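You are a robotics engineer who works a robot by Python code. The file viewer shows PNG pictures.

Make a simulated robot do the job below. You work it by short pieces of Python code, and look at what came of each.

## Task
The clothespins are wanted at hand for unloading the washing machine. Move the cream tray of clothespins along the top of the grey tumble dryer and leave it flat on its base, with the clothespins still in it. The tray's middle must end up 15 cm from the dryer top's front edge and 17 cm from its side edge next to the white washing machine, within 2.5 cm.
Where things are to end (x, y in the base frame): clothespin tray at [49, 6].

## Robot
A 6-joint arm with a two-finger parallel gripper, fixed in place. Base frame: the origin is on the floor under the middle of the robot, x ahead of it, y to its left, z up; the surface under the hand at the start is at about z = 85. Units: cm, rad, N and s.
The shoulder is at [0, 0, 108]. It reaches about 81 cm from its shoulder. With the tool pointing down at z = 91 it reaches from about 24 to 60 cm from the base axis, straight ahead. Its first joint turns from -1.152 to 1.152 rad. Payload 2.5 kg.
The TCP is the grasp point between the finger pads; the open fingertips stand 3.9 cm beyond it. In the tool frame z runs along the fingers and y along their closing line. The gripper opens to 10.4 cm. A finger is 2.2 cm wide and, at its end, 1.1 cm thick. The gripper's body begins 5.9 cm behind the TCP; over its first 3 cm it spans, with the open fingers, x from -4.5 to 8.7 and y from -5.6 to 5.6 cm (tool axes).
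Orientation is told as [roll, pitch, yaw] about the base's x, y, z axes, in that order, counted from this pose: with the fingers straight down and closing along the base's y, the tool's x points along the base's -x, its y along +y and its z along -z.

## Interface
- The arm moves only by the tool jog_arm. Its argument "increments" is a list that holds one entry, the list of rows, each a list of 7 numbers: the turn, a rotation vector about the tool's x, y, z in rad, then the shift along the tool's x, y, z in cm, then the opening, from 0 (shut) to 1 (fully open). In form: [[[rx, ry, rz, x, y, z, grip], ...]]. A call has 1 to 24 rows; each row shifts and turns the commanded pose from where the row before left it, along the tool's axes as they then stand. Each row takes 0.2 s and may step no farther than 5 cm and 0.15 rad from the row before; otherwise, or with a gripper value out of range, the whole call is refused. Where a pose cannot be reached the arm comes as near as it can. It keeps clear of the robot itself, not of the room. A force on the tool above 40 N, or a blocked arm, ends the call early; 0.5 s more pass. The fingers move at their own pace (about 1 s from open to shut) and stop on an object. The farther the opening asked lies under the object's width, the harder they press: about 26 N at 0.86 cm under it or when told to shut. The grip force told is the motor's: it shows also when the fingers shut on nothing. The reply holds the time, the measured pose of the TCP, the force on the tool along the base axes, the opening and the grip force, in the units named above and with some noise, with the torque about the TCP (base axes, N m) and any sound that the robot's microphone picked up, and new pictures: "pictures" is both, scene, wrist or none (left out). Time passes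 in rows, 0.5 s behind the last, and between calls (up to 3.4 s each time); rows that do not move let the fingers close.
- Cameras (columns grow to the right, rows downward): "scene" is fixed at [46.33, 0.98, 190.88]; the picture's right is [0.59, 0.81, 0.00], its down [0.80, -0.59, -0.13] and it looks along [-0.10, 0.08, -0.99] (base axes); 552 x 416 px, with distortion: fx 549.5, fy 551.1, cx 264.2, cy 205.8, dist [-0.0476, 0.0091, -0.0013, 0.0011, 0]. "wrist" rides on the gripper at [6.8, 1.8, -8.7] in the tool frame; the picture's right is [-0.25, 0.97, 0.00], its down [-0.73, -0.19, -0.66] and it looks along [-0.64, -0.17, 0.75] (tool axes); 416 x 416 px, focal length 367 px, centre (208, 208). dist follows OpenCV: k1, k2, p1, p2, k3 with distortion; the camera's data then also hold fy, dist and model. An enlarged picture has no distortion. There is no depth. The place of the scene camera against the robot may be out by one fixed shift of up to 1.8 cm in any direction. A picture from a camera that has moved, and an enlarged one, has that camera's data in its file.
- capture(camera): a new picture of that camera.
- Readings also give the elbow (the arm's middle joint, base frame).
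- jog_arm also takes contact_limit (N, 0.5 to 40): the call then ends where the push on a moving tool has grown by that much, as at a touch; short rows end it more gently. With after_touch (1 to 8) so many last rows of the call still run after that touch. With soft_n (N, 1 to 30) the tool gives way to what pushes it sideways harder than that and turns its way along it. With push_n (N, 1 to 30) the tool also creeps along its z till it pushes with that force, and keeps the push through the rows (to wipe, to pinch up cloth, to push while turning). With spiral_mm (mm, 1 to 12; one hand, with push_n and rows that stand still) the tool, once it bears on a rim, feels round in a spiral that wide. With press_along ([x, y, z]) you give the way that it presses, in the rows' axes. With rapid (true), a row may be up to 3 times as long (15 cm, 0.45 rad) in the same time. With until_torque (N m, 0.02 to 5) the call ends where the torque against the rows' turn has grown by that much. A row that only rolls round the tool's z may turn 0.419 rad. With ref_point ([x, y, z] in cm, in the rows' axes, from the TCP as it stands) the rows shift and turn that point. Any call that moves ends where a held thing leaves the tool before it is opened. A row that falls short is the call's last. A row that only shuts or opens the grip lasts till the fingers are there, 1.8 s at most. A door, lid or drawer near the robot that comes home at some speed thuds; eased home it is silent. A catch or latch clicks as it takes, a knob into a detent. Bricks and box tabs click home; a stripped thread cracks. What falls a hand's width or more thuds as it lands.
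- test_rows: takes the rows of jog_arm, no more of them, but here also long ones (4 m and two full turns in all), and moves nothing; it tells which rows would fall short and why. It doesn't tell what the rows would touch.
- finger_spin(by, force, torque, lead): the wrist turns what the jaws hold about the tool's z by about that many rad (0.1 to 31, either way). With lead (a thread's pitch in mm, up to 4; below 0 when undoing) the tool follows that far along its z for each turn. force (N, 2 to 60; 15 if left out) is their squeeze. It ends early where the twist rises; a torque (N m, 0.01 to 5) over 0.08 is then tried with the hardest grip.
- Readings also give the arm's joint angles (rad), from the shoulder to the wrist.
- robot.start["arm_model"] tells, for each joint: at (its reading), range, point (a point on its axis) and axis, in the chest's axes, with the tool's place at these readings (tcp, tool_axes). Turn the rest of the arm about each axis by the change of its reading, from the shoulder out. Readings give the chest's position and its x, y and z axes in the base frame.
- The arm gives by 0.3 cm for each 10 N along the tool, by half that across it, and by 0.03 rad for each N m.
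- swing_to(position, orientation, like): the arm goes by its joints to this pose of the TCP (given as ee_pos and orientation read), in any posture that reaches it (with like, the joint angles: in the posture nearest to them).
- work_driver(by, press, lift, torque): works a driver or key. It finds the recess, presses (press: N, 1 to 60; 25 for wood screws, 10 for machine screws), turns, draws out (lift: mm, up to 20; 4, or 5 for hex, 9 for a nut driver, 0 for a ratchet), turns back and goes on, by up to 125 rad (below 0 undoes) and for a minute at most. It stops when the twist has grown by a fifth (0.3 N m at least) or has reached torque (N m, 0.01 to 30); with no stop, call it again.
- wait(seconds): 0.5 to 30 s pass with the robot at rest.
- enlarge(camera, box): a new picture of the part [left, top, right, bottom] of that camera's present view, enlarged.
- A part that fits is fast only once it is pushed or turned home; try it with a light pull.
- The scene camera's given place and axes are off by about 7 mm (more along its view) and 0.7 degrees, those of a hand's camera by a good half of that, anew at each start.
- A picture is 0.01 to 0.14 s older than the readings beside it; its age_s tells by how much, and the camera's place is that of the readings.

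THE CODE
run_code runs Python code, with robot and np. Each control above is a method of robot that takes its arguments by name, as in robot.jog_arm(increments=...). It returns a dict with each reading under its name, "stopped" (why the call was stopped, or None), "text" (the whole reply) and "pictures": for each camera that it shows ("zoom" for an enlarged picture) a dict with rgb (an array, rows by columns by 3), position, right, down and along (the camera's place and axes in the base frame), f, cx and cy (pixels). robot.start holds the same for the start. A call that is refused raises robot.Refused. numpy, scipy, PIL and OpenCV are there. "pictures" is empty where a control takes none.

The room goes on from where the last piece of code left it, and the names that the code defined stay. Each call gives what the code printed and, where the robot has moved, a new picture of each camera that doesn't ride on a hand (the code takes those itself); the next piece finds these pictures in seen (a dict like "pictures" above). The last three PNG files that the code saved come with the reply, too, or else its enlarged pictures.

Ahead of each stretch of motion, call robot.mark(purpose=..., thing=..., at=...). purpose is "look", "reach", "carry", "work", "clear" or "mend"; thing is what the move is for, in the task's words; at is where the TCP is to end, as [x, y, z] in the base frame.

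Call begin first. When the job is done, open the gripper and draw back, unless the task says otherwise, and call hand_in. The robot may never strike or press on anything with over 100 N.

Request:
begin()

```text
The code runs in /workdir/runs/start0.
time_s: 0.0
ee_pos: [33.48, 30.52, 109.3]
orientation: [-0.001, 0.0, 0.001]
wrist_force: [-0.7, 0.8, 0.5]
moment: [0.02, 0.01, -0.02]
width: 10.41
grasp_force: 0.0
joint angles: [-0.738, 0.515, 0.0, 1.354, -0.44, 1.513, 0.297]
elbow: [13.63, 12.38, 135.14]
chest position: [-0.05, 0.02, 107.98]
chest axes: [[1.0, 0.0002, 0.0], [-0.0002, 1.0, 0.0], [0.0, 0.0, 1.0]]
at 0 s; pictures: scene
```

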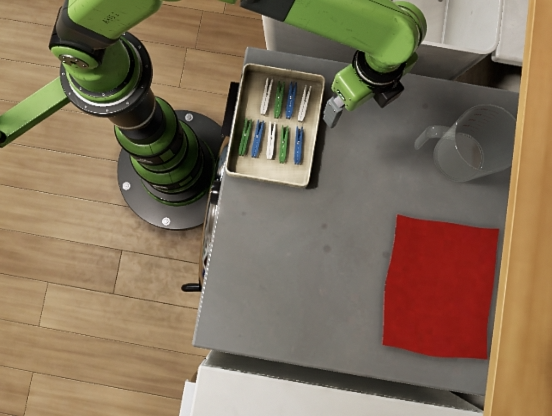

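```python
print(robot.start.keys())
print(robot.start['arm_model'])
from PIL import Image
s=robot.capture(camera='scene')
p=s['pictures']['scene']
print({k:v for k,v in p.items() if k!='rgb'})
Image.fromarray(p['rgb']).resize((1104,832),Image.LANCZOS).save('s.png')
w=robot.capture(camera='wrist')
W0=w['pictures']['wrist']
print({k:v for k,v in W0.items() if k!='rgb'})
Image.fromarray(W0['rgb']).resize((832,832),Image.LANCZOS).save('w.png')
z=robot.enlarge(camera='scene',box=[200,40,360,200])
Z0=z['pictures']['zoom']
print({k:v for k,v in Z0.items() if k!='rgb'},Z0['rgb'].shape)
Image.fromarray(Z0['rgb']).save('z.png')
S0=p
```

```text
dict_keys(['stopped', 'text', 'time_s', 'ee_pos', 'orientation', 'wrist_force', 'moment', 'width', 'grasp_force', 'joint angles', 'elbow', 'chest position', 'chest axes', 'pictures', 'arm_model'])
{'at': [-0.73758, 0.51435, 0.0, 1.35438, -0.44052, 1.51268, 0.29653], 'range': [[-1.11701, 1.11701], [-1.46608, 2.05949], [0.0, 0.0], [0.03491, 2.56563], [-2.86234, 2.86234], [-2.86234, 2.86234], [-3.00197, 3.00197]], 'point': [[0.0, 0.0, -11.5], [0.0, 0.0, 0.0], [3.61, 3.28, 8.62], [13.78, 12.52, 27.38], [20.49, 18.61, 27.46], [33.48, 30.42, 22.07], [33.48, 30.42, 15.67]], 'axis': [[0.0, 0.0, -1.0], [-0.6724, 0.7401, 0.0], [0.0, 0.0, 0.0], [-0.6724, 0.7401, 0.0], [0.7075, 0.6428, -0.2936], [-0.253, 0.8283, -0.4999], [0.0, 0.0003, -1.0]], 'slides': [False, False, False, False, False, False, False], 'tcp': [33.48, 30.42, 1.22], 'tool_axes': [[-1.0, 0.0001, 0.0], [0.0001, 1.0, 0.0003], [0.0, 0.0003, -1.0]]}
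{'position': array([ 46.33,   0.98, 190.88]), 'right': array([0.5922, 0.8058, 0.    ]), 'down': array([ 0.7991, -0.5873, -0.1286]), 'along': array([-0.1036,  0.0761, -0.9917]), 'f': 549.5, 'cx': 264.2, 'cy': 205.8, 'fy': 551.1, 'dist': array([-0.0476,  0.0091, -0.0013,  0.0011,  0.    ]), 'model': 'radial', 'age_s': 0.096}
{'position': array([ 26.57,  32.19, 117.9 ]), 'right': array([ 2.524e-01,  9.676e-01, -4.000e-04]), 'down': array([ 0.7293, -0.19  ,  0.6573]), 'along': array([ 0.636 , -0.1661, -0.7536]), 'f': 367.2, 'cx': 208.0, 'cy': 208.0, 'age_s': 0.023}
{'position': array([ 46.33,   0.98, 190.88]), 'right': array([0.5922, 0.8058, 0.    ]), 'down': array([ 0.7991, -0.5873, -0.1286]), 'along': array([-0.1036,  0.0761, -0.9917]), 'f': 1431.4, 'cx': 234.7, 'cy': 432.1, 'age_s': 0.096} (417, 552, 3)
at 0 s; pictures: s.png, w.png, z.png
```

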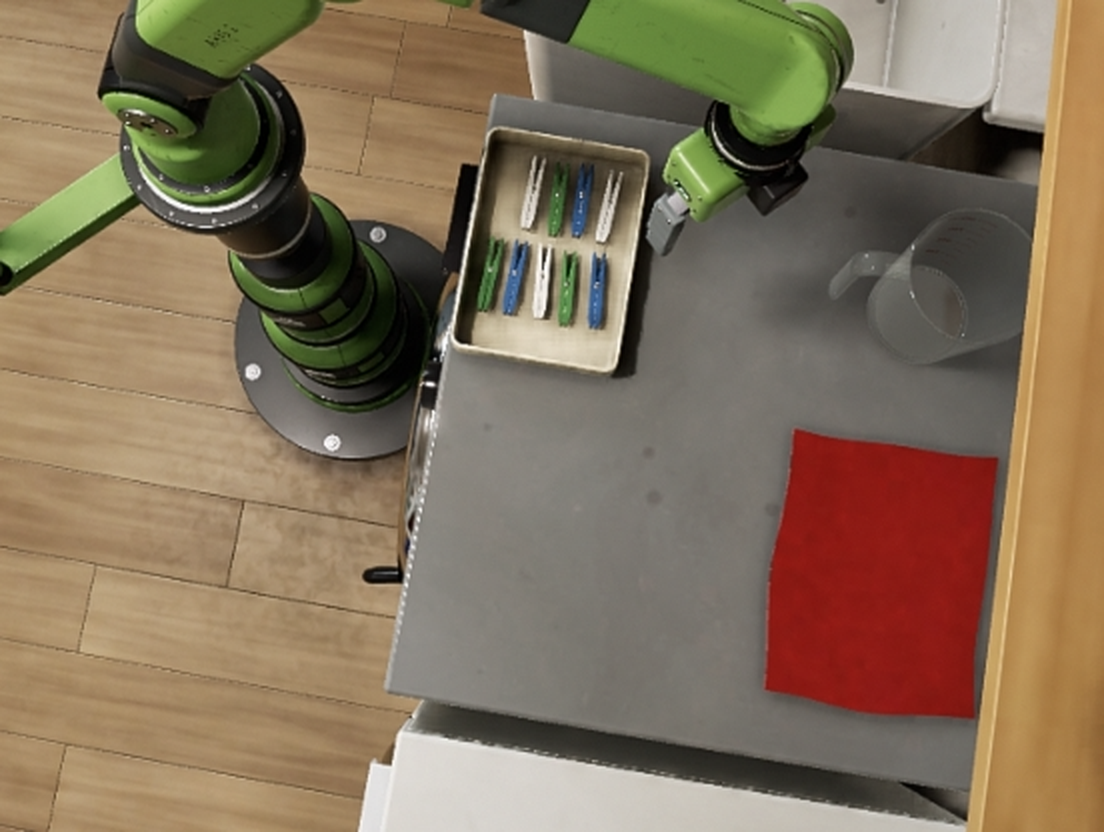

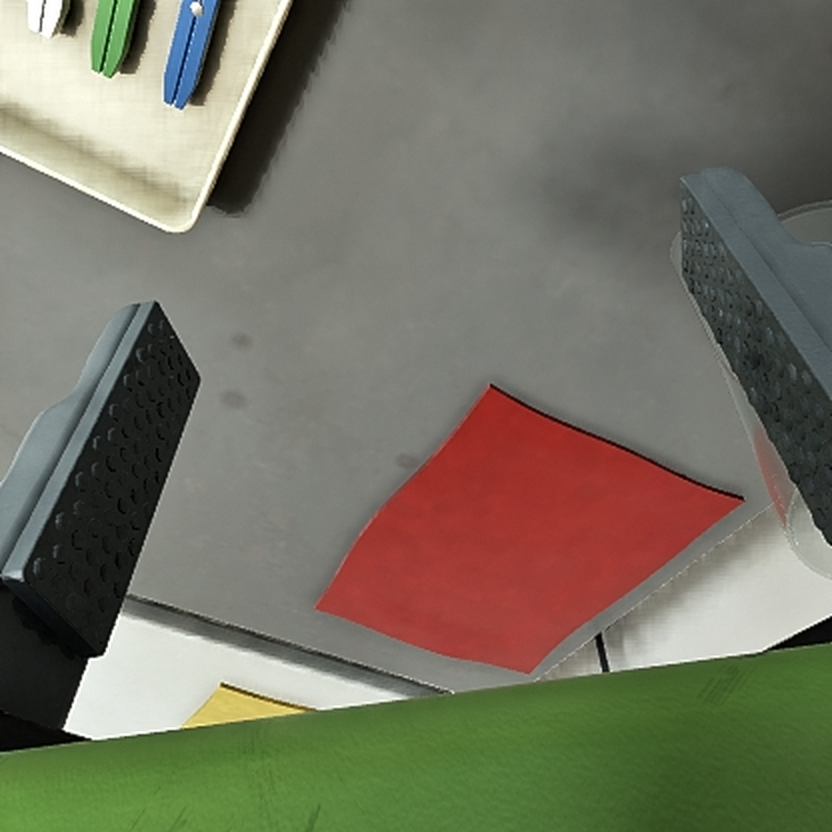

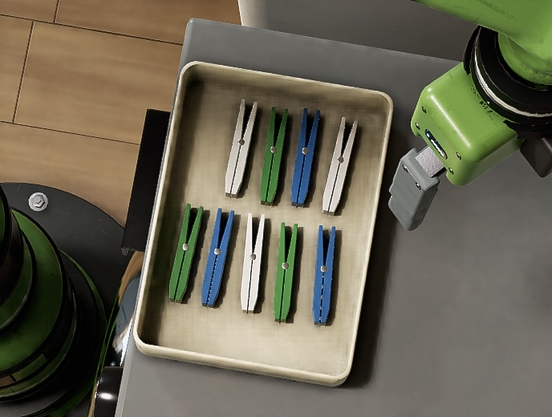

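```python
import cv2
def ray(p,u,v):
    if 'dist' in p:
        K=np.array([[p['f'],0,p['cx']],[0,p['fy'],p['cy']],[0,0,1]])
        x,y=cv2.undistortPoints(np.array([[[u,v]]],float),K,np.array(p['dist']))[0,0]
    else:
        x=(u-p['cx'])/p['f'];y=(v-p['cy'])/p['f']
    d=np.array(p['right'])*x+np.array(p['down'])*y+np.array(p['along'])
    return np.array(p['position']),d/np.linalg.norm(d)
def bp(p,u,v,z):
    o,d=ray(p,u,v);return o+d*(z-o[2])/d[2]
def tri(*rs):
    A=0;b=0
    for o,d in rs:
        M=np.eye(3)-np.outer(d,d);A=A+M;b=b+M@o
    x=np.linalg.solve(A,b)
    return x,[np.linalg.norm(np.cross(x-o,d)) for o,d in rs]
np.set_printoptions(precision=2,suppress=True)
h=lambda u,v:(u/2-.25,v/2-.25)
for n,a,b in [('cloth1',(795,430),(491,385)),('cloth2',(997,458),(744,498)),('cloth3',(766,688),(316,607)),('cloth4',(974,717),(530,673)),('spot',(648,452),(241,340)),('spot2',(654,497),(233,399)),('traycorner',(612,373),(184,231))]:
    print(n,tri(ray(S0,*h(*a)),ray(W0,*h(*b))),bp(S0,*h(*a),85),bp(W0,*h(*b),85))
for n,a in [('fr',(386,691)),('fl',(494,95)),('side',(968,790)),('sideL',(1037,186))]:
    print(n,bp(S0,*h(*a),85))
for a in [(182,60),(395,93),(347,386),(133,350)]:
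    print(bp(Z0,*a,88))
for i,box in enumerate([[215,120,335,210],[225,40,345,130],[170,300,290,390]]):
    z=robot.enlarge(camera='scene',box=box)['pictures']['zoom']
    globals()['ZZ%d'%i]=z
    Image.fromarray(z['rgb']).resize((z['rgb'].shape[1]*2,z['rgb'].shape[0]*2),Image.LANCZOS).save(f'z{i}.png')
```

```text
cloth1 (array([52.19, 29.24, 85.7 ]), [np.float64(0.5634262806641137), np.float64(0.5634262806641128)]) [51.99 28.89 85.  ] [53.09 29.67 85.  ]
cloth2 (array([65.84, 43.38, 85.5 ]), [np.float64(0.4107617502226792), np.float64(0.4107617502226732)]) [65.89 43.14 85.  ] [66.65 44.   85.  ]
cloth3 (array([70.04, 12.24, 85.4 ]), [np.float64(0.7772097024814982), np.float64(0.7772097024814892)]) [69.69 11.62 85.  ] [71.18 12.56 85.  ]
cloth4 (array([83.81, 26.45, 85.33]), [np.float64(0.6801563831330835), np.float64(0.6801563831330804)]) [83.68 25.85 85.  ] [84.93 26.98 85.  ]
spot (array([45.79, 16.65, 85.26]), [np.float64(0.8224608926928048), np.float64(0.8224608926928113)]) [45.22 16.09 85.  ] [46.57 17.08 85.  ]
spot2 (array([49.57, 14.51, 85.22]), [np.float64(0.8067207296853177), np.float64(0.8067207296853075)]) [49.02 13.94 85.  ] [50.33 14.94 85.  ]
traycorner (array([37.92, 17.94, 88.15]), [np.float64(0.8518824192028914), np.float64(0.85188241920289)]) [36.98 17.91 85.  ] [39.88 17.   85.  ]
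fr [ 48.63 -17.48  85.  ]
fl [ 7.17 25.36 85.  ]
side [88.6  21.19 85.  ]
sideL [47.15 63.93 85.  ]
[10.56 22.36 88.  ]
[22.08 33.67 88.  ]
[37.7  17.46 88.  ]
[26.31  6.47 88.  ]
at 0 s; pictures: z0.png, z1.png, z2.png
```

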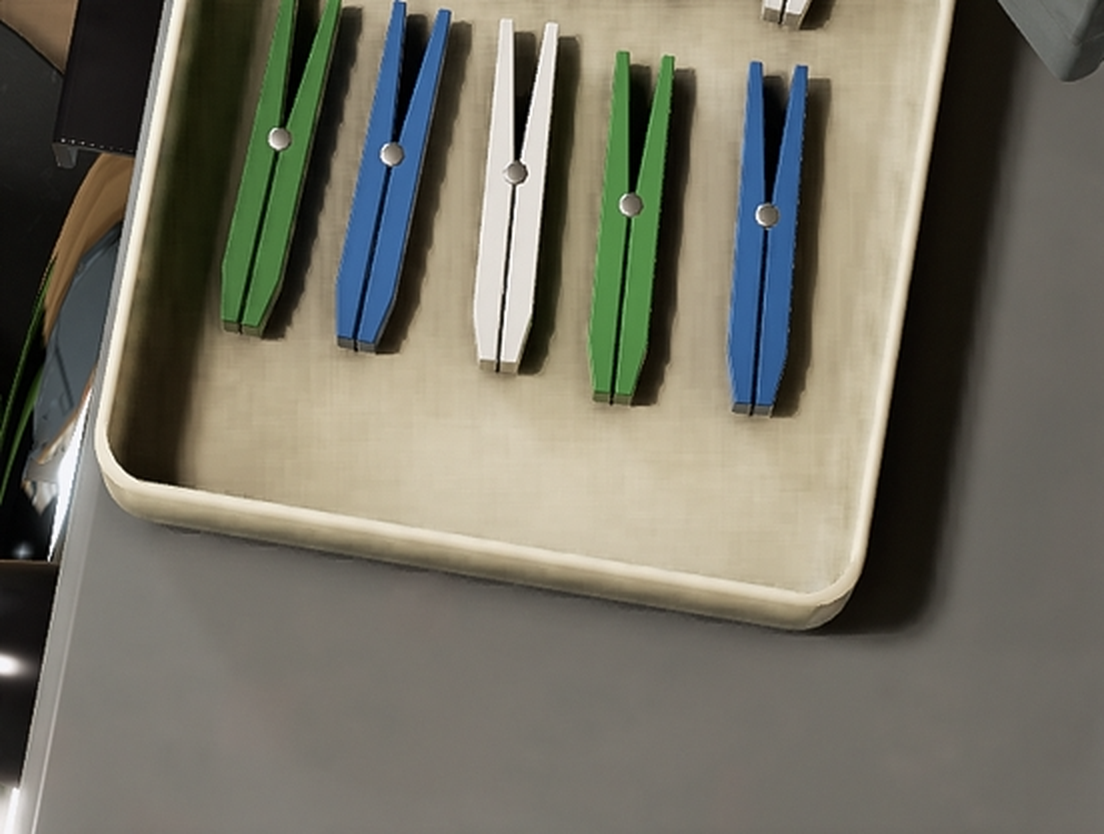

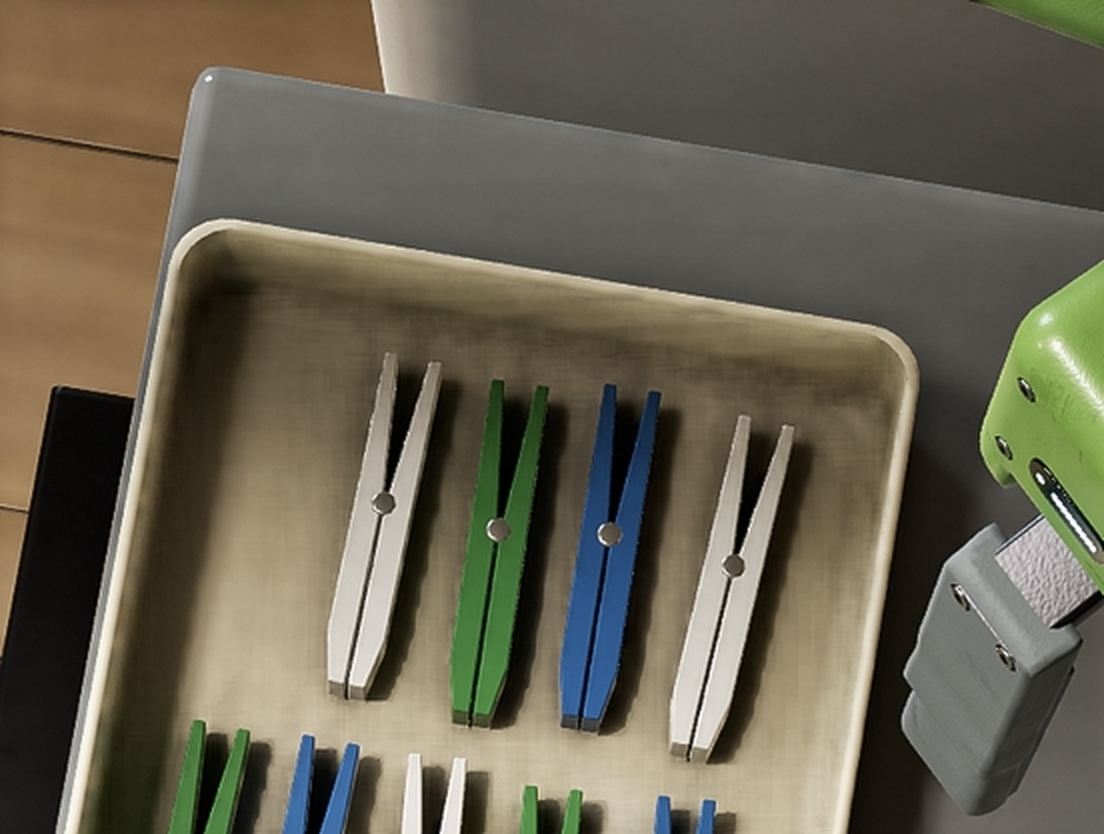

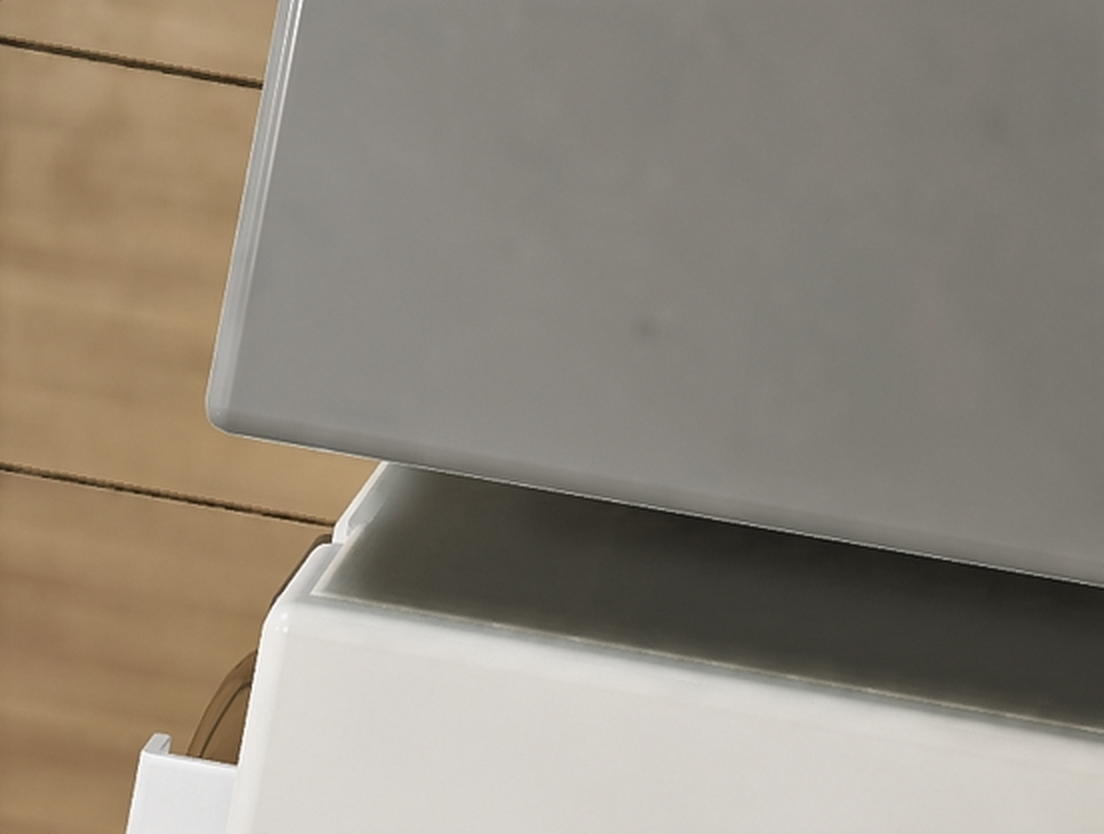

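```python
zw=robot.enlarge(camera='wrist',box=[0,0,170,170])['pictures']['zoom']
ZW=zw
print(zw['rgb'].shape)
Image.fromarray(zw['rgb']).resize((832,832),Image.LANCZOS).save('zw.png')
off=np.array([1.25,0.92,0])
fr=bp(ZZ2,*h(202,429),84.8); fl=bp(ZZ1,*h(196,64),84.8)
u=(fl-fr);print(np.linalg.norm(u));u/=np.linalg.norm(u);v=np.array([u[1],-u[0],0])
print(fr,fl,u,v,np.degrees(np.arctan2(v[1],v[0])),'target',fr+15*v+17*u+off)
uv=lambda P:np.array([(P-fr)@v,(P-fr)@u])
print('side',uv(bp(ZZ2,*h(1100,586),84.8)))
for n,p,a,z in [('back1',ZZ0,(872,490),88.3),('back2',ZZ0,(945,10),88.3),('back3',ZZ1,(914,400),88.3),('front1',ZZ0,(101,420),88.3),('front2',ZZ1,(169,290),88.3),('near1',ZZ0,(160,487),88.3),('near2',ZZ0,(780,597),88.3),('far1',ZZ1,(260,226),88.3),('far2',ZZ1,(850,325),88.3),('blue',ZZ0,(808,66),86.3),('blueb',ZZ0,(787,360),86.3),('white',ZZ1,(795,427),86.3),('whiteb',ZZ1,(724,712),86.3),('whitetip',ZZ1,(710,750),86.3)]:
    print(n,uv(bp(p,*h(*a),z)),bp(p,*h(*a),z)+off)
```

```text
(416, 416, 3)
60.13002411826777
[ 48.68 -17.81  84.8 ] [ 6.9  25.43 84.8 ] [-0.69  0.72  0.  ] [0.72 0.69 0.  ] 44.015554629232184 target [48.91  5.76 84.8 ]
side [18.77  0.01]
back1 [16.61 35.89] [36.93 20.46 88.3 ]
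back2 [16.51 46.22] [29.68 27.82 88.3 ]
back3 [16.63 53.86] [24.46 33.4  88.3 ]
front1 [ 0.65 34.67] [26.31  8.49 88.3 ]
front2 [ 0.68 53.6 ] [13.17 22.13 88.3 ]
near1 [ 2.1  33.48] [28.17  8.65 88.3 ]
near2 [15.09 33.36] [37.6  17.59 88.3 ]
far1 [ 2.34 55.32] [13.17 24.52 88.3 ]
far2 [15.03 55.27] [22.34 33.3  88.3 ]
blue [13.92 45.13] [28.59 25.24 86.3 ]
blueb [14.5  38.75] [33.43 21.05 86.3 ]
white [14.29 53.59] [22.97 31.58 86.3 ]
whiteb [13.79 47.09] [27.13 26.56 86.3 ]
whitetip [13.63 46.21] [27.62 25.81 86.3 ]
at 0 s; pictures: zw.png
```

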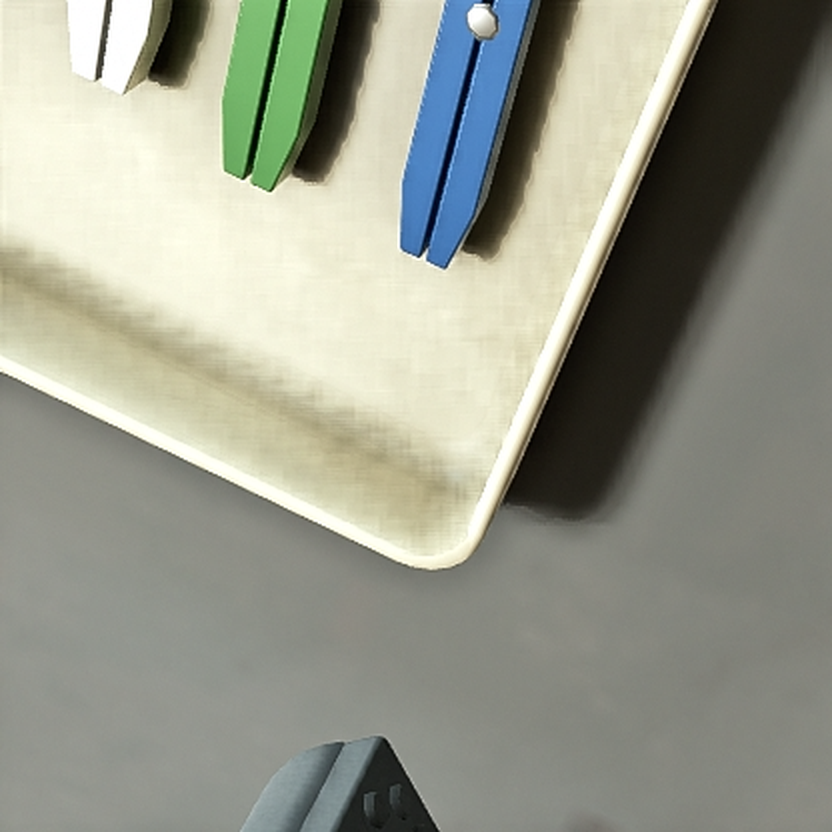

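```python
from scipy.spatial.transform import Rotation as Rot, Slerp
R0=np.diag([-1.,1,-1])
def Rof(o): return Rot.from_euler('xyz',o).as_matrix()@R0
def rows_from(poses,p,R):
    rows=[]
    for P,Q,g in poses:
        rv=Rot.from_matrix(R.T@Q).as_rotvec(); d=R.T@(P-p)
        rows.append([*map(float,rv),*map(float,d),float(g)]); p,R=P,Q
    return rows
sm=lambda t:t*t*(3-2*t)
def line(p,R,g,P,Q,G,n):
    sl=Slerp([0,1],Rot.from_matrix([R,Q]))
    return [(p+(P-p)*sm(i/n),sl(sm(i/n)).as_matrix(),g+(G-g)*sm(i/n)) for i in range(1,n+1)]
yaw=np.radians(44.0-90)
Rg=Rof([0,0,yaw])
G=fr+16.5*v+44.3*u+off
pre=np.array([G[0],G[1],95.5]);print(pre)
p0=np.array(robot.start['ee_pos']);Rs=Rof(robot.start['orientation'])
rows=rows_from(line(p0,Rs,1,pre,Rg,2.0/10.4,9),p0,Rs)
end=fr+23*v+17*u+off
chk=rows_from([(pre,Rg,.2),(np.array([G[0],G[1],89.8]),Rg,.2),(np.array([G[0],G[1],93]),Rg,0),(np.array([end[0],end[1],93]),Rg,0),(np.array([end[0],end[1],89.7]),Rg,0),(np.array([end[0],end[1],103]),Rg,0.2)],p0,Rs)
print(robot.test_rows(increments=[chk])['text'])
print(robot.test_rows(increments=[rows])['text'])
```

```text
[31.02 26.43 95.5 ]
every row is in reach
every row is in reach
at 0 s; pictures: scene
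```

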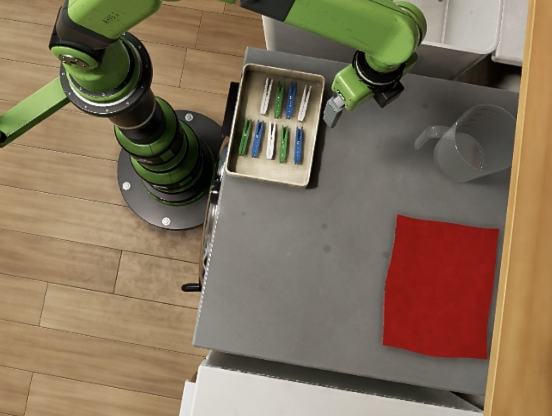

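```python
robot.mark(purpose='reach',thing='cream tray of clothespins',at=[float(G[0]),float(G[1]),89.9])
r=robot.jog_arm(increments=[rows],pictures='both');print(r['text'])
cp,cR=pre.copy(),Rg.copy()
c=robot.capture(camera='wrist');W1=c['pictures']['wrist'];print(c['text'])
Image.fromarray(W1['rgb']).resize((832,832),Image.LANCZOS).save('w.png')
z=robot.enlarge(camera='scene',box=[215,60,385,200])['pictures']['zoom'];Z1=z
Image.fromarray(z['rgb']).resize((z['rgb'].shape[1]*2,z['rgb'].shape[0]*2),Image.LANCZOS).save('z.png')
```

```text
time_s: 2.3
ee_pos: [31.25, 26.47, 95.23]
orientation: [-0.001, 0.003, -0.802]
wrist_force: [-0.5, 0.1, -0.3]
moment: [-0.01, 0.01, 0.0]
width: 2.0
grasp_force: 0.0
joint angles: [-0.703, 0.586, 0.0, 1.806, -0.227, 0.876, 1.272]
elbow: [15.41, 12.86, 134.09]
joints allow a turn about the tool's z of: [1.745, -4.189]
chest position: [-0.05, 0.02, 107.98]
chest axes: [[1.0, 0.0, 0.0], [0.0, 1.0, 0.0], [0.0, 0.0, 1.0]]
taken
at 2 s; pictures: scene, w.png, z.png
```

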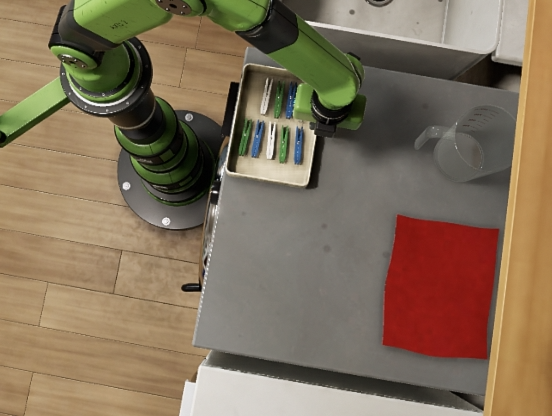

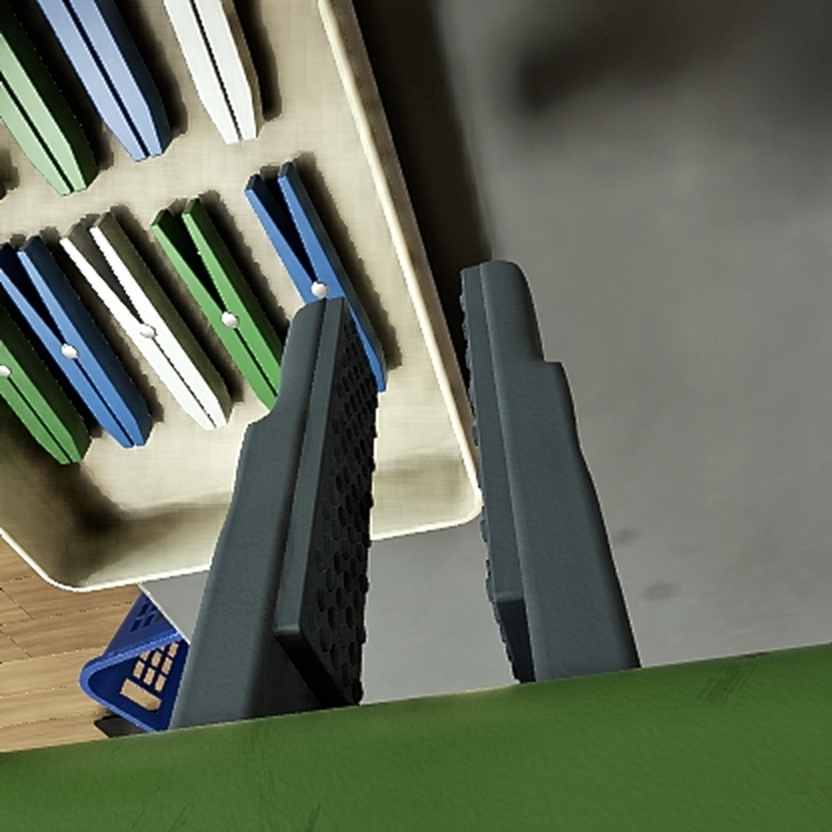

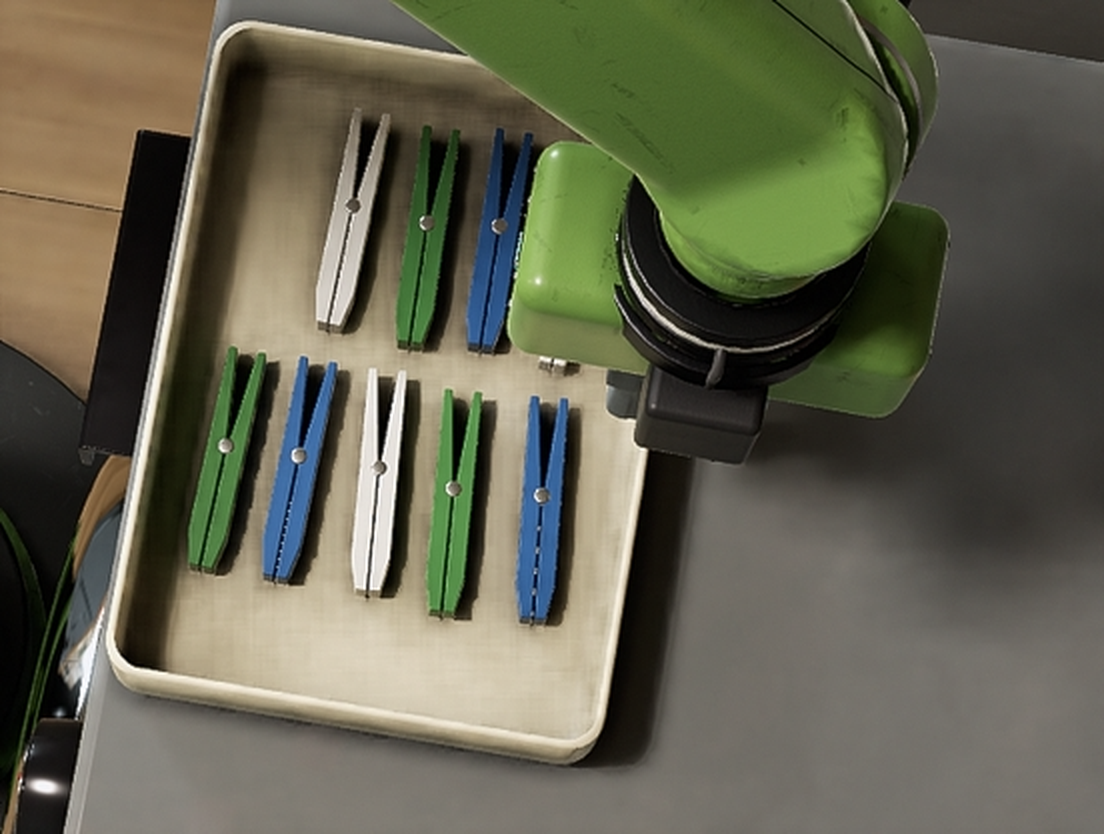

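```python
print({k:x for k,x in W1.items() if k!='rgb'}, c.keys())
pm=np.array(r['ee_pos']);Rm=Rof(r['orientation'])
print('tcp from cam',W1['position']-Rm@np.array([6.8,1.8,-8.7]), W0['position']-Rs@np.array([6.8,1.8,-8.7]),p0)
T=lambda P:Rm.T@(P-pm)
for n,a,b,s in [('pivot',(482,20),(319,289),(766,215)),('bluetip',(425,260),None,(752,402)),('whitetip',(98,85),(212,428),(498,360)),('corner',(455,558),(474,517),(838,588))]:
    if b:
        x,e=tri(ray(ZW,*h(*a)),ray(W1,*h(*b)));print(n,x,np.array(e),T(x), x-bp(ZZ0,*h(*s),x[2]))
for zz in (88.3,88.8,89.3):
    print(zz)
    for a in [(325,5),(380,190),(420,320),(470,465)]:
        print(' rim',T(bp(W1,*h(*a),zz)))
    for a in [(700,10),(490,500)]:
        print(' rim0',T(bp(ZW,*h(*a),zz)))
    print(' near',T(bp(W1,*h(440,525),zz)),T(bp(W1,*h(120,583),zz)),T(bp(ZW,*h(370,546),zz)),T(bp(ZW,*h(10,368),zz)),'front',T(bp(W1,*h(20,552),zz)))
for a in [(289,163),(257,135),(259,85)]: print('pin',T(bp(W1,*h(*a),86.4)))
for a in [(343,297),(462,268),(299,305),(520,263)]: print('finger',T(bp(W1,*h(*a),pm[2]-3.9)))
for n,a,b in [('s1',(241,340),(628,535)),('s2',(233,399),(660,591))]: print(n,tri(ray(W0,*h(*a)),ray(W1,*h(*b))))
```

```text
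{'position': array([ 27.64,  32.76, 103.92]), 'right': array([ 0.87,  0.49, -0.  ]), 'down': array([ 0.37, -0.66,  0.66]), 'along': array([ 0.32, -0.57, -0.75]), 'f': 367.2, 'cx': 208.0, 'cy': 208.0, 'age_s': 0.031} dict_keys(['stopped', 'text', 'taken', 'pictures'])
tcp from cam [31.05 26.63 95.2 ] [ 33.37  30.39 109.2 ] [ 33.48  30.52 109.3 ]
pivot [30.64 22.52 86.99] [0.22 0.22] [-2.44 -3.17  8.24] [1.12 1.01 0.  ]
whitetip [29.89 16.32 87.01] [0.29 0.29] [-6.37 -8.03  8.21] [1.2 1.2 0. ]
corner [37.86 18.88 89.03] [0.32 0.32] [-10.07  -0.52   6.17] [0.88 1.25 0.  ]
88.3
 rim [ 4.29 -0.75  6.94]
 rim [ 0.5  -0.78  6.93]
 rim [-3.05 -0.77  6.92]
 rim [-8.44 -0.6   6.91]
 rim0 [-0.37 -0.17  6.93]
 rim0 [-9.25 -0.09  6.9 ]
 near [-10.88  -2.1    6.9 ] [-11.11 -13.74   6.91] [-11.19  -1.61   6.9 ] [-11.18  -7.73   6.9 ] front [ -8.71 -16.13   6.92]
88.8
 rim [ 4.37 -0.67  6.44]
 rim [ 0.71 -0.69  6.43]
 rim [-2.73 -0.69  6.42]
 rim [-7.94 -0.52  6.41]
 rim0 [-0.24 -0.15  6.43]
 rim0 [-8.97 -0.08  6.4 ]
 near [-10.3   -1.98   6.4 ] [-10.53 -13.24   6.41] [-10.88  -1.57   6.4 ] [-10.87  -7.59   6.41] front [ -8.21 -15.56   6.42]
89.3
 rim [ 4.46 -0.59  5.94]
 rim [ 0.92 -0.61  5.93]
 rim [-2.41 -0.61  5.92]
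 rim [-7.44 -0.45  5.91]
 rim0 [-0.11 -0.14  5.93]
 rim0 [-8.69 -0.07  5.9 ]
 near [-9.73 -1.85  5.9 ] [ -9.95 -12.75   5.91] [-10.56  -1.53   5.9 ] [-10.55  -7.45   5.91] front [ -7.7  -14.99   5.92]
pin [ 0.92 -3.04  8.84]
pin [ 1.75 -3.53  8.84]
pin [ 2.79 -3.04  8.84]
finger [-0.18 -1.63  3.9 ]
finger [-0.14  0.81  3.9 ]
finger [-0.14 -2.54  3.9 ]
finger [-0.31  1.91  3.9 ]
s1 (array([46.8 , 16.72, 84.43]), [np.float64(0.15169237199547114), np.float64(0.15169237199547655)])
s2 (array([50.55, 14.52, 84.48]), [np.float64(0.2116773560298968), np.float64(0.21167735602989976)])
at 2 s; pictures: none, as the robot has not moved
```

```python
cam=np.array([6.8,1.8,-8.7])
def tray(p,R,a):
    o,d=ray(p,*h(*a));return cam,R.T@d
def aty(r_,y):o,d=r_;return o+d*(y-o[1])/d[1]
for a in [(155,302),(199,378),(105,652),(22,580)]: print('L open',aty(tray(W0,Rs,a),-5.25))
for a in [(681,180),(683,270)]: print('R open',aty(tray(W0,Rs,a),5.25))
for a in [(343,297),(377,392),(360,700),(298,628)]: print('L narrow',aty(tray(W1,Rm,a),-1.05))
# scene view of finger tip at start
for a in [(973,813),(903,730),(1010,790)]:
    for zz in (105.4,107.6): print(a,zz,bp(ZZ1,*h(*a),zz)+off-p0)
for a in [(610,412)]:
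    for zz in (91.3,93.6): print(a,zz,T(bp(Z1,*h(*a),zz)+off))
zw=robot.enlarge(camera='wrist',box=[110,100,310,300])['pictures']['zoom']
Image.fromarray(zw['rgb']).resize((832,832),Image.LANCZOS).save('zw.png')
```

```text
L open [ 0.46 -5.25  3.86]
L open [-1.53 -5.25  3.86]
L open [-1.63 -5.25 -2.69]
L open [ 0.39 -5.25 -2.82]
R open [-0.16  5.25  4.94]
R open [-2.2   5.25  4.97]
L narrow [ 0.73 -1.05  1.85]
L narrow [-1.29 -1.05  1.72]
L narrow [-1.4  -1.05 -4.17]
L narrow [ 0.68 -1.05 -4.44]
(973, 813) 105.4 [ 1.41 -6.06 -3.9 ]
(973, 813) 107.6 [ 1.73 -6.64 -1.7 ]
(903, 730) 105.4 [-0.5  -6.14 -3.9 ]
(903, 730) 107.6 [-0.13 -6.72 -1.7 ]
(1010, 790) 105.4 [ 1.46 -5.29 -3.9 ]
(1010, 790) 107.6 [ 1.79 -5.89 -1.7 ]
(610, 412) 91.3 [-0.67 -1.55  3.93]
(610, 412) 93.6 [-1.32 -1.64  1.63]
at 2 s; pictures: zw.png
```

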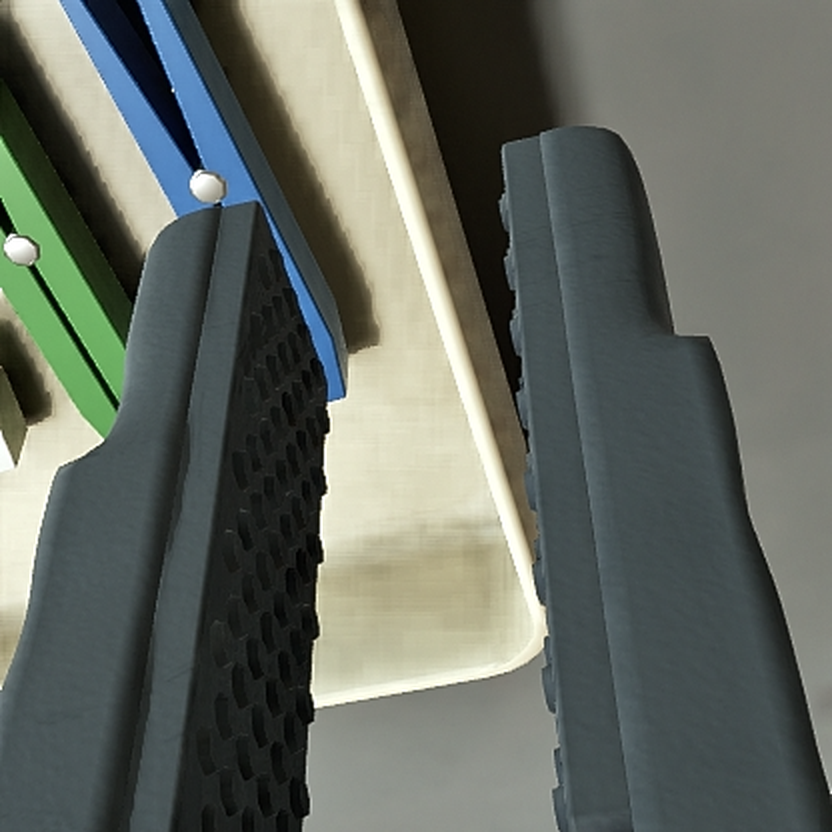

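```python
from scipy.optimize import least_squares
Ct=Rs.T@np.array([W0['right'],W0['down'],W0['along']]).T
Cs=np.array([S0['right'],S0['down'],S0['along']]).T
def nrm(p,a):
    o,d=ray(p,*h(*a));d=np.array([p['right'],p['down'],p['along']])@d;return d[:2]/d[2]
def poseW(p):
    C=np.array([p['right'],p['down'],p['along']]).T;R=C@Ct.T;return p['position']-R@cam,R
def camW(x,p):
    P,R=poseW(p);return P+R@(cam+x[0:3]),R@Rot.from_rotvec(x[3:6]).as_matrix()@Ct
def camS(x,p=None): return S0['position']+x[6:9],Rot.from_rotvec(x[9:12]).as_matrix()@Cs
def prj(c,X):
    d=c[1].T@(X-c[0]);return d[:2]/d[2]
obs={ 'c1':[(S0,(795,430)),(W0,(491,385))],'c2':[(S0,(997,458)),(W0,(744,498))],'c3':[(S0,(766,688)),(W0,(316,607))],'c4':[(S0,(974,717)),(W0,(530,673))],
's1':[(S0,(648,452)),(W0,(241,340)),(W1,(628,535))],'s2':[(S0,(654,497)),(W0,(233,399)),(W1,(660,591))],
'p5':[(ZZ0,(766,215)),(ZW,(482,20)),(W1,(319,289))],'p4':[(ZZ0,(630,204)),(W1,(231,320))],'p3':[(ZZ0,(515,172)),(W1,(148,331))],'p2':[(ZZ0,(391,153)),(W1,(70,351))],
'corner':[(ZZ0,(840,587)),(ZW,(452,559)),(W1,(473,516))],'corner2':[(ZZ0,(114,467)),(W1,(62,584))],
'wt':[(ZZ0,(498,360)),(ZW,(98,86)),(W1,(214,428))],'wt2':[(ZZ1,(690,746)),(W1,(241,140))],'bh':[(ZZ0,(802,66)),(W1,(286,165))]}
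names=list(obs)
X0=np.array([tri(*[ray(p,*h(*a)) for p,a in obs[n]])[0] for n in names])
isS=lambda p:p['position'][2]>150
def res(x):
    X=x[16:].reshape(-1,3);o=[]
    for n,P in zip(names,X):
        for p,a in obs[n]:
            sg=(0.7/550 if p is S0 else 0.3/550) if isS(p) else 1/367
            o+=list((prj((camS if isS(p) else camW)(x,p),P)-nrm(p,a))/sg)
    hw,zt,zb,e=x[12:16];c=(cam+x[:3],Rot.from_rotvec(x[3:6]).as_matrix()@Ct)
    for p,a,P in [(W0,(155,302),(hw,-5.2-e,zt)),(W0,(199,378),(-hw,-5.2-e,zt)),(W0,(105,652),(-hw,-5.2-e,zb)),(W0,(22,580),(hw,-5.2-e,zb)),(W0,(681,180),(hw,5.2+e,zt)),(W0,(683,270),(-hw,5.2+e,zt)),(W1,(344,297),(hw,-1-e,zt)),(W1,(298,628),(hw,-1-e,zb)),(W1,(462,269),(hw,1+e,zt)),(W1,(497,602),(hw,1+e,zb))]:
        o+=list((prj(c,np.array(P))-nrm(p,a))*367)
    o+=list(x[:3]/.3)+list(x[3:6]/.006)+list(x[6:9]/1.2)+list(x[9:12]/.01)+[(hw-1.05)/.1,(zt-3.9)/.15,(e-.05)/.08]
    o+=[(X[4,2]-X[5,2])/.05,(X[0,2]-X[1,2])/.15,(X[0,2]-X[2,2])/.15,(X[0,2]-X[3,2])/.15,(X[10,2]-X[11,2])/.05,(X[6,2]-X[9,2])/.05]
    return np.array(o)
sol=least_squares(res,np.r_[np.zeros(12),1.05,3.9,-2.8,.05,X0.ravel()]);xs=sol.x
print(sol.cost,xs[:3],np.degrees(xs[3:6]),xs[6:9],np.degrees(xs[9:12]),xs[12:16])
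for n,P in zip(names,xs[16:].reshape(-1,3)):print(n,P)
def bpc(p,a,z):
    o,C=(camS if isS(p) else camW)(xs,p);d=C@np.r_[nrm(p,a),1];return o+d*(z-o[2])/d[2]
P1,R1=poseW(W1);T1=lambda P:R1.T@(P-P1)
zr=xs[16:].reshape(-1,3)[10,2]
for a in [(325,5),(380,190),(420,320),(470,465)]: print('rim',T1(bpc(W1,a,zr)))
for p,a in [(ZZ0,(872,490)),(ZZ0,(945,10)),(ZZ1,(914,400)),(ZZ0,(780,597)),(ZZ1,(850,325)),(ZZ0,(101,420))]: print('rimS',T1(bpc(p,a,zr)))
for a in [(289,163),(257,135),(259,85)]: print('pin',T1(bpc(W1,a,86.4)))
frc=bpc(ZZ2,(202,429),84.8);flc=bpc(ZZ1,(196,64),84.8);uc=(flc-frc)/np.linalg.norm(flc-frc);vc=np.array([uc[1],-uc[0],0])
print(np.linalg.norm(flc-frc),frc+15*vc+17*uc, P1,cp)
```

```text
1131.3311140402718 [ 1.87  0.61 -0.47] [ 1.47 -1.96 -0.54] [1.27 0.06 6.14] [-0.46 -0.49  0.88] [ 0.76  4.11 -3.58  0.31]
c1 [53.82 29.61 85.18]
c2 [68.38 44.9  84.95]
c3 [73.16 11.69 85.42]
c4 [87.69 27.01 85.39]
s1 [47.35 16.34 84.47]
s2 [51.45 13.97 84.48]
p5 [30.3  21.86 85.58]
p4 [28.26 19.52 85.51]
p3 [26.14 17.81 85.59]
p2 [24.16 15.76 85.61]
corner [38.3  17.89 88.18]
corner2 [26.87  6.4  88.23]
wt [29.57 14.99 85.89]
wt2 [26.5  25.   85.14]
bh [27.79 24.72 84.68]
rim [ 5.23 -0.6   7.04]
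rim [ 1.2  -0.62  7.04]
rim [-2.65 -0.61  7.04]
rim [-8.6  -0.42  7.04]
rimS [-9.11 -0.6   7.04]
rimS [ 1.79 -0.85  7.04]
rimS [ 9.83 -0.82  7.05]
rimS [-11.8   -2.17   7.04]
rimS [11.28 -2.52  7.05]
rimS [-10.61 -17.48   7.08]
pin [ 1.63 -3.01  8.83]
pin [ 2.5  -3.52  8.83]
pin [ 3.6  -3.01  8.83]
63.40616144787878 [50.03  2.91 84.8 ] [31.07 26.62 95.22] [31.02 26.43 95.5 ]
at 2 s; pictures: none, as the robot has not moved
```

```python
rr=sol.fun;i=0
for n in names:
    k=2*len(obs[n]);print(n,rr[i:i+k]);i+=k
print(rr[i:i+20].reshape(-1,2));print(rr[i+20:])
for nm,p in (('a',W0),('b',W1)):
    im=(255*(p['rgb']/255.)**0.6).astype(np.uint8)
    im=cv2.resize(im,(1248,1248),interpolation=cv2.INTER_CUBIC)
    wv=5.2 if p is W0 else 1.0
    for s in (-1,1):
        pts=[prj((cam,Ct),np.array(P))*367.2+208 for P in [(1.1,s*wv,3.9),(-1.1,s*wv,3.9),(-1.1,s*wv,-3),(1.1,s*wv,-3)]]
        cv2.polylines(im,[np.int32(np.array(pts)*3)],True,(255,0,0),1)
    Image.fromarray(im).save(nm+'.png')
```

```text
c1 [-1.52 -1.24  0.78  2.02]
c2 [-1.44 -0.52  1.06  2.13]
c3 [ 0.04  0.99  0.42 -2.11]
c4 [ 0.48  0.65 -0.23 -2.25]
s1 [ 1.75  0.48  2.6  -0.62 -2.44  1.86]
s2 [ 1.01  1.24  2.02 -0.93 -1.84  0.7 ]
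p5 [ 0.68  0.6   1.42 -4.15  0.74  3.27]
p4 [ 0.09  0.08 -0.12 -0.01]
p3 [-0.28 -0.29  0.38  0.07]
p2 [-0.69 -0.06  0.7  -0.6 ]
corner [ 0.84 -0.53 -0.45 -0.2  -0.27  1.33]
corner2 [-1.34 -0.64  1.94 -1.09]
wt [ 1.11  0.66 -1.91 -3.8   2.69  1.52]
wt2 [-0.72 -0.63  0.78  0.1 ]
bh [ 0.19  0.14 -0.21 -0.02]
[[  6.04   7.81]
 [ -0.74  -4.36]
 [ -9.68  12.54]
 [  3.38  23.79]
 [ -0.53  14.79]
 [ -1.28   2.5 ]
 [  1.66  -8.62]
 [  0.8  -18.12]
 [  3.38  -7.41]
 [ -3.42 -17.74]]
[ 6.23  2.04 -1.57  4.28 -5.71 -1.57  1.06  0.05  5.11 -0.8  -0.86  1.53
 -2.86  1.4   3.25 -0.28  1.53 -1.58 -1.42 -0.87 -0.45]
at 2 s; pictures: a.png, b.png
```

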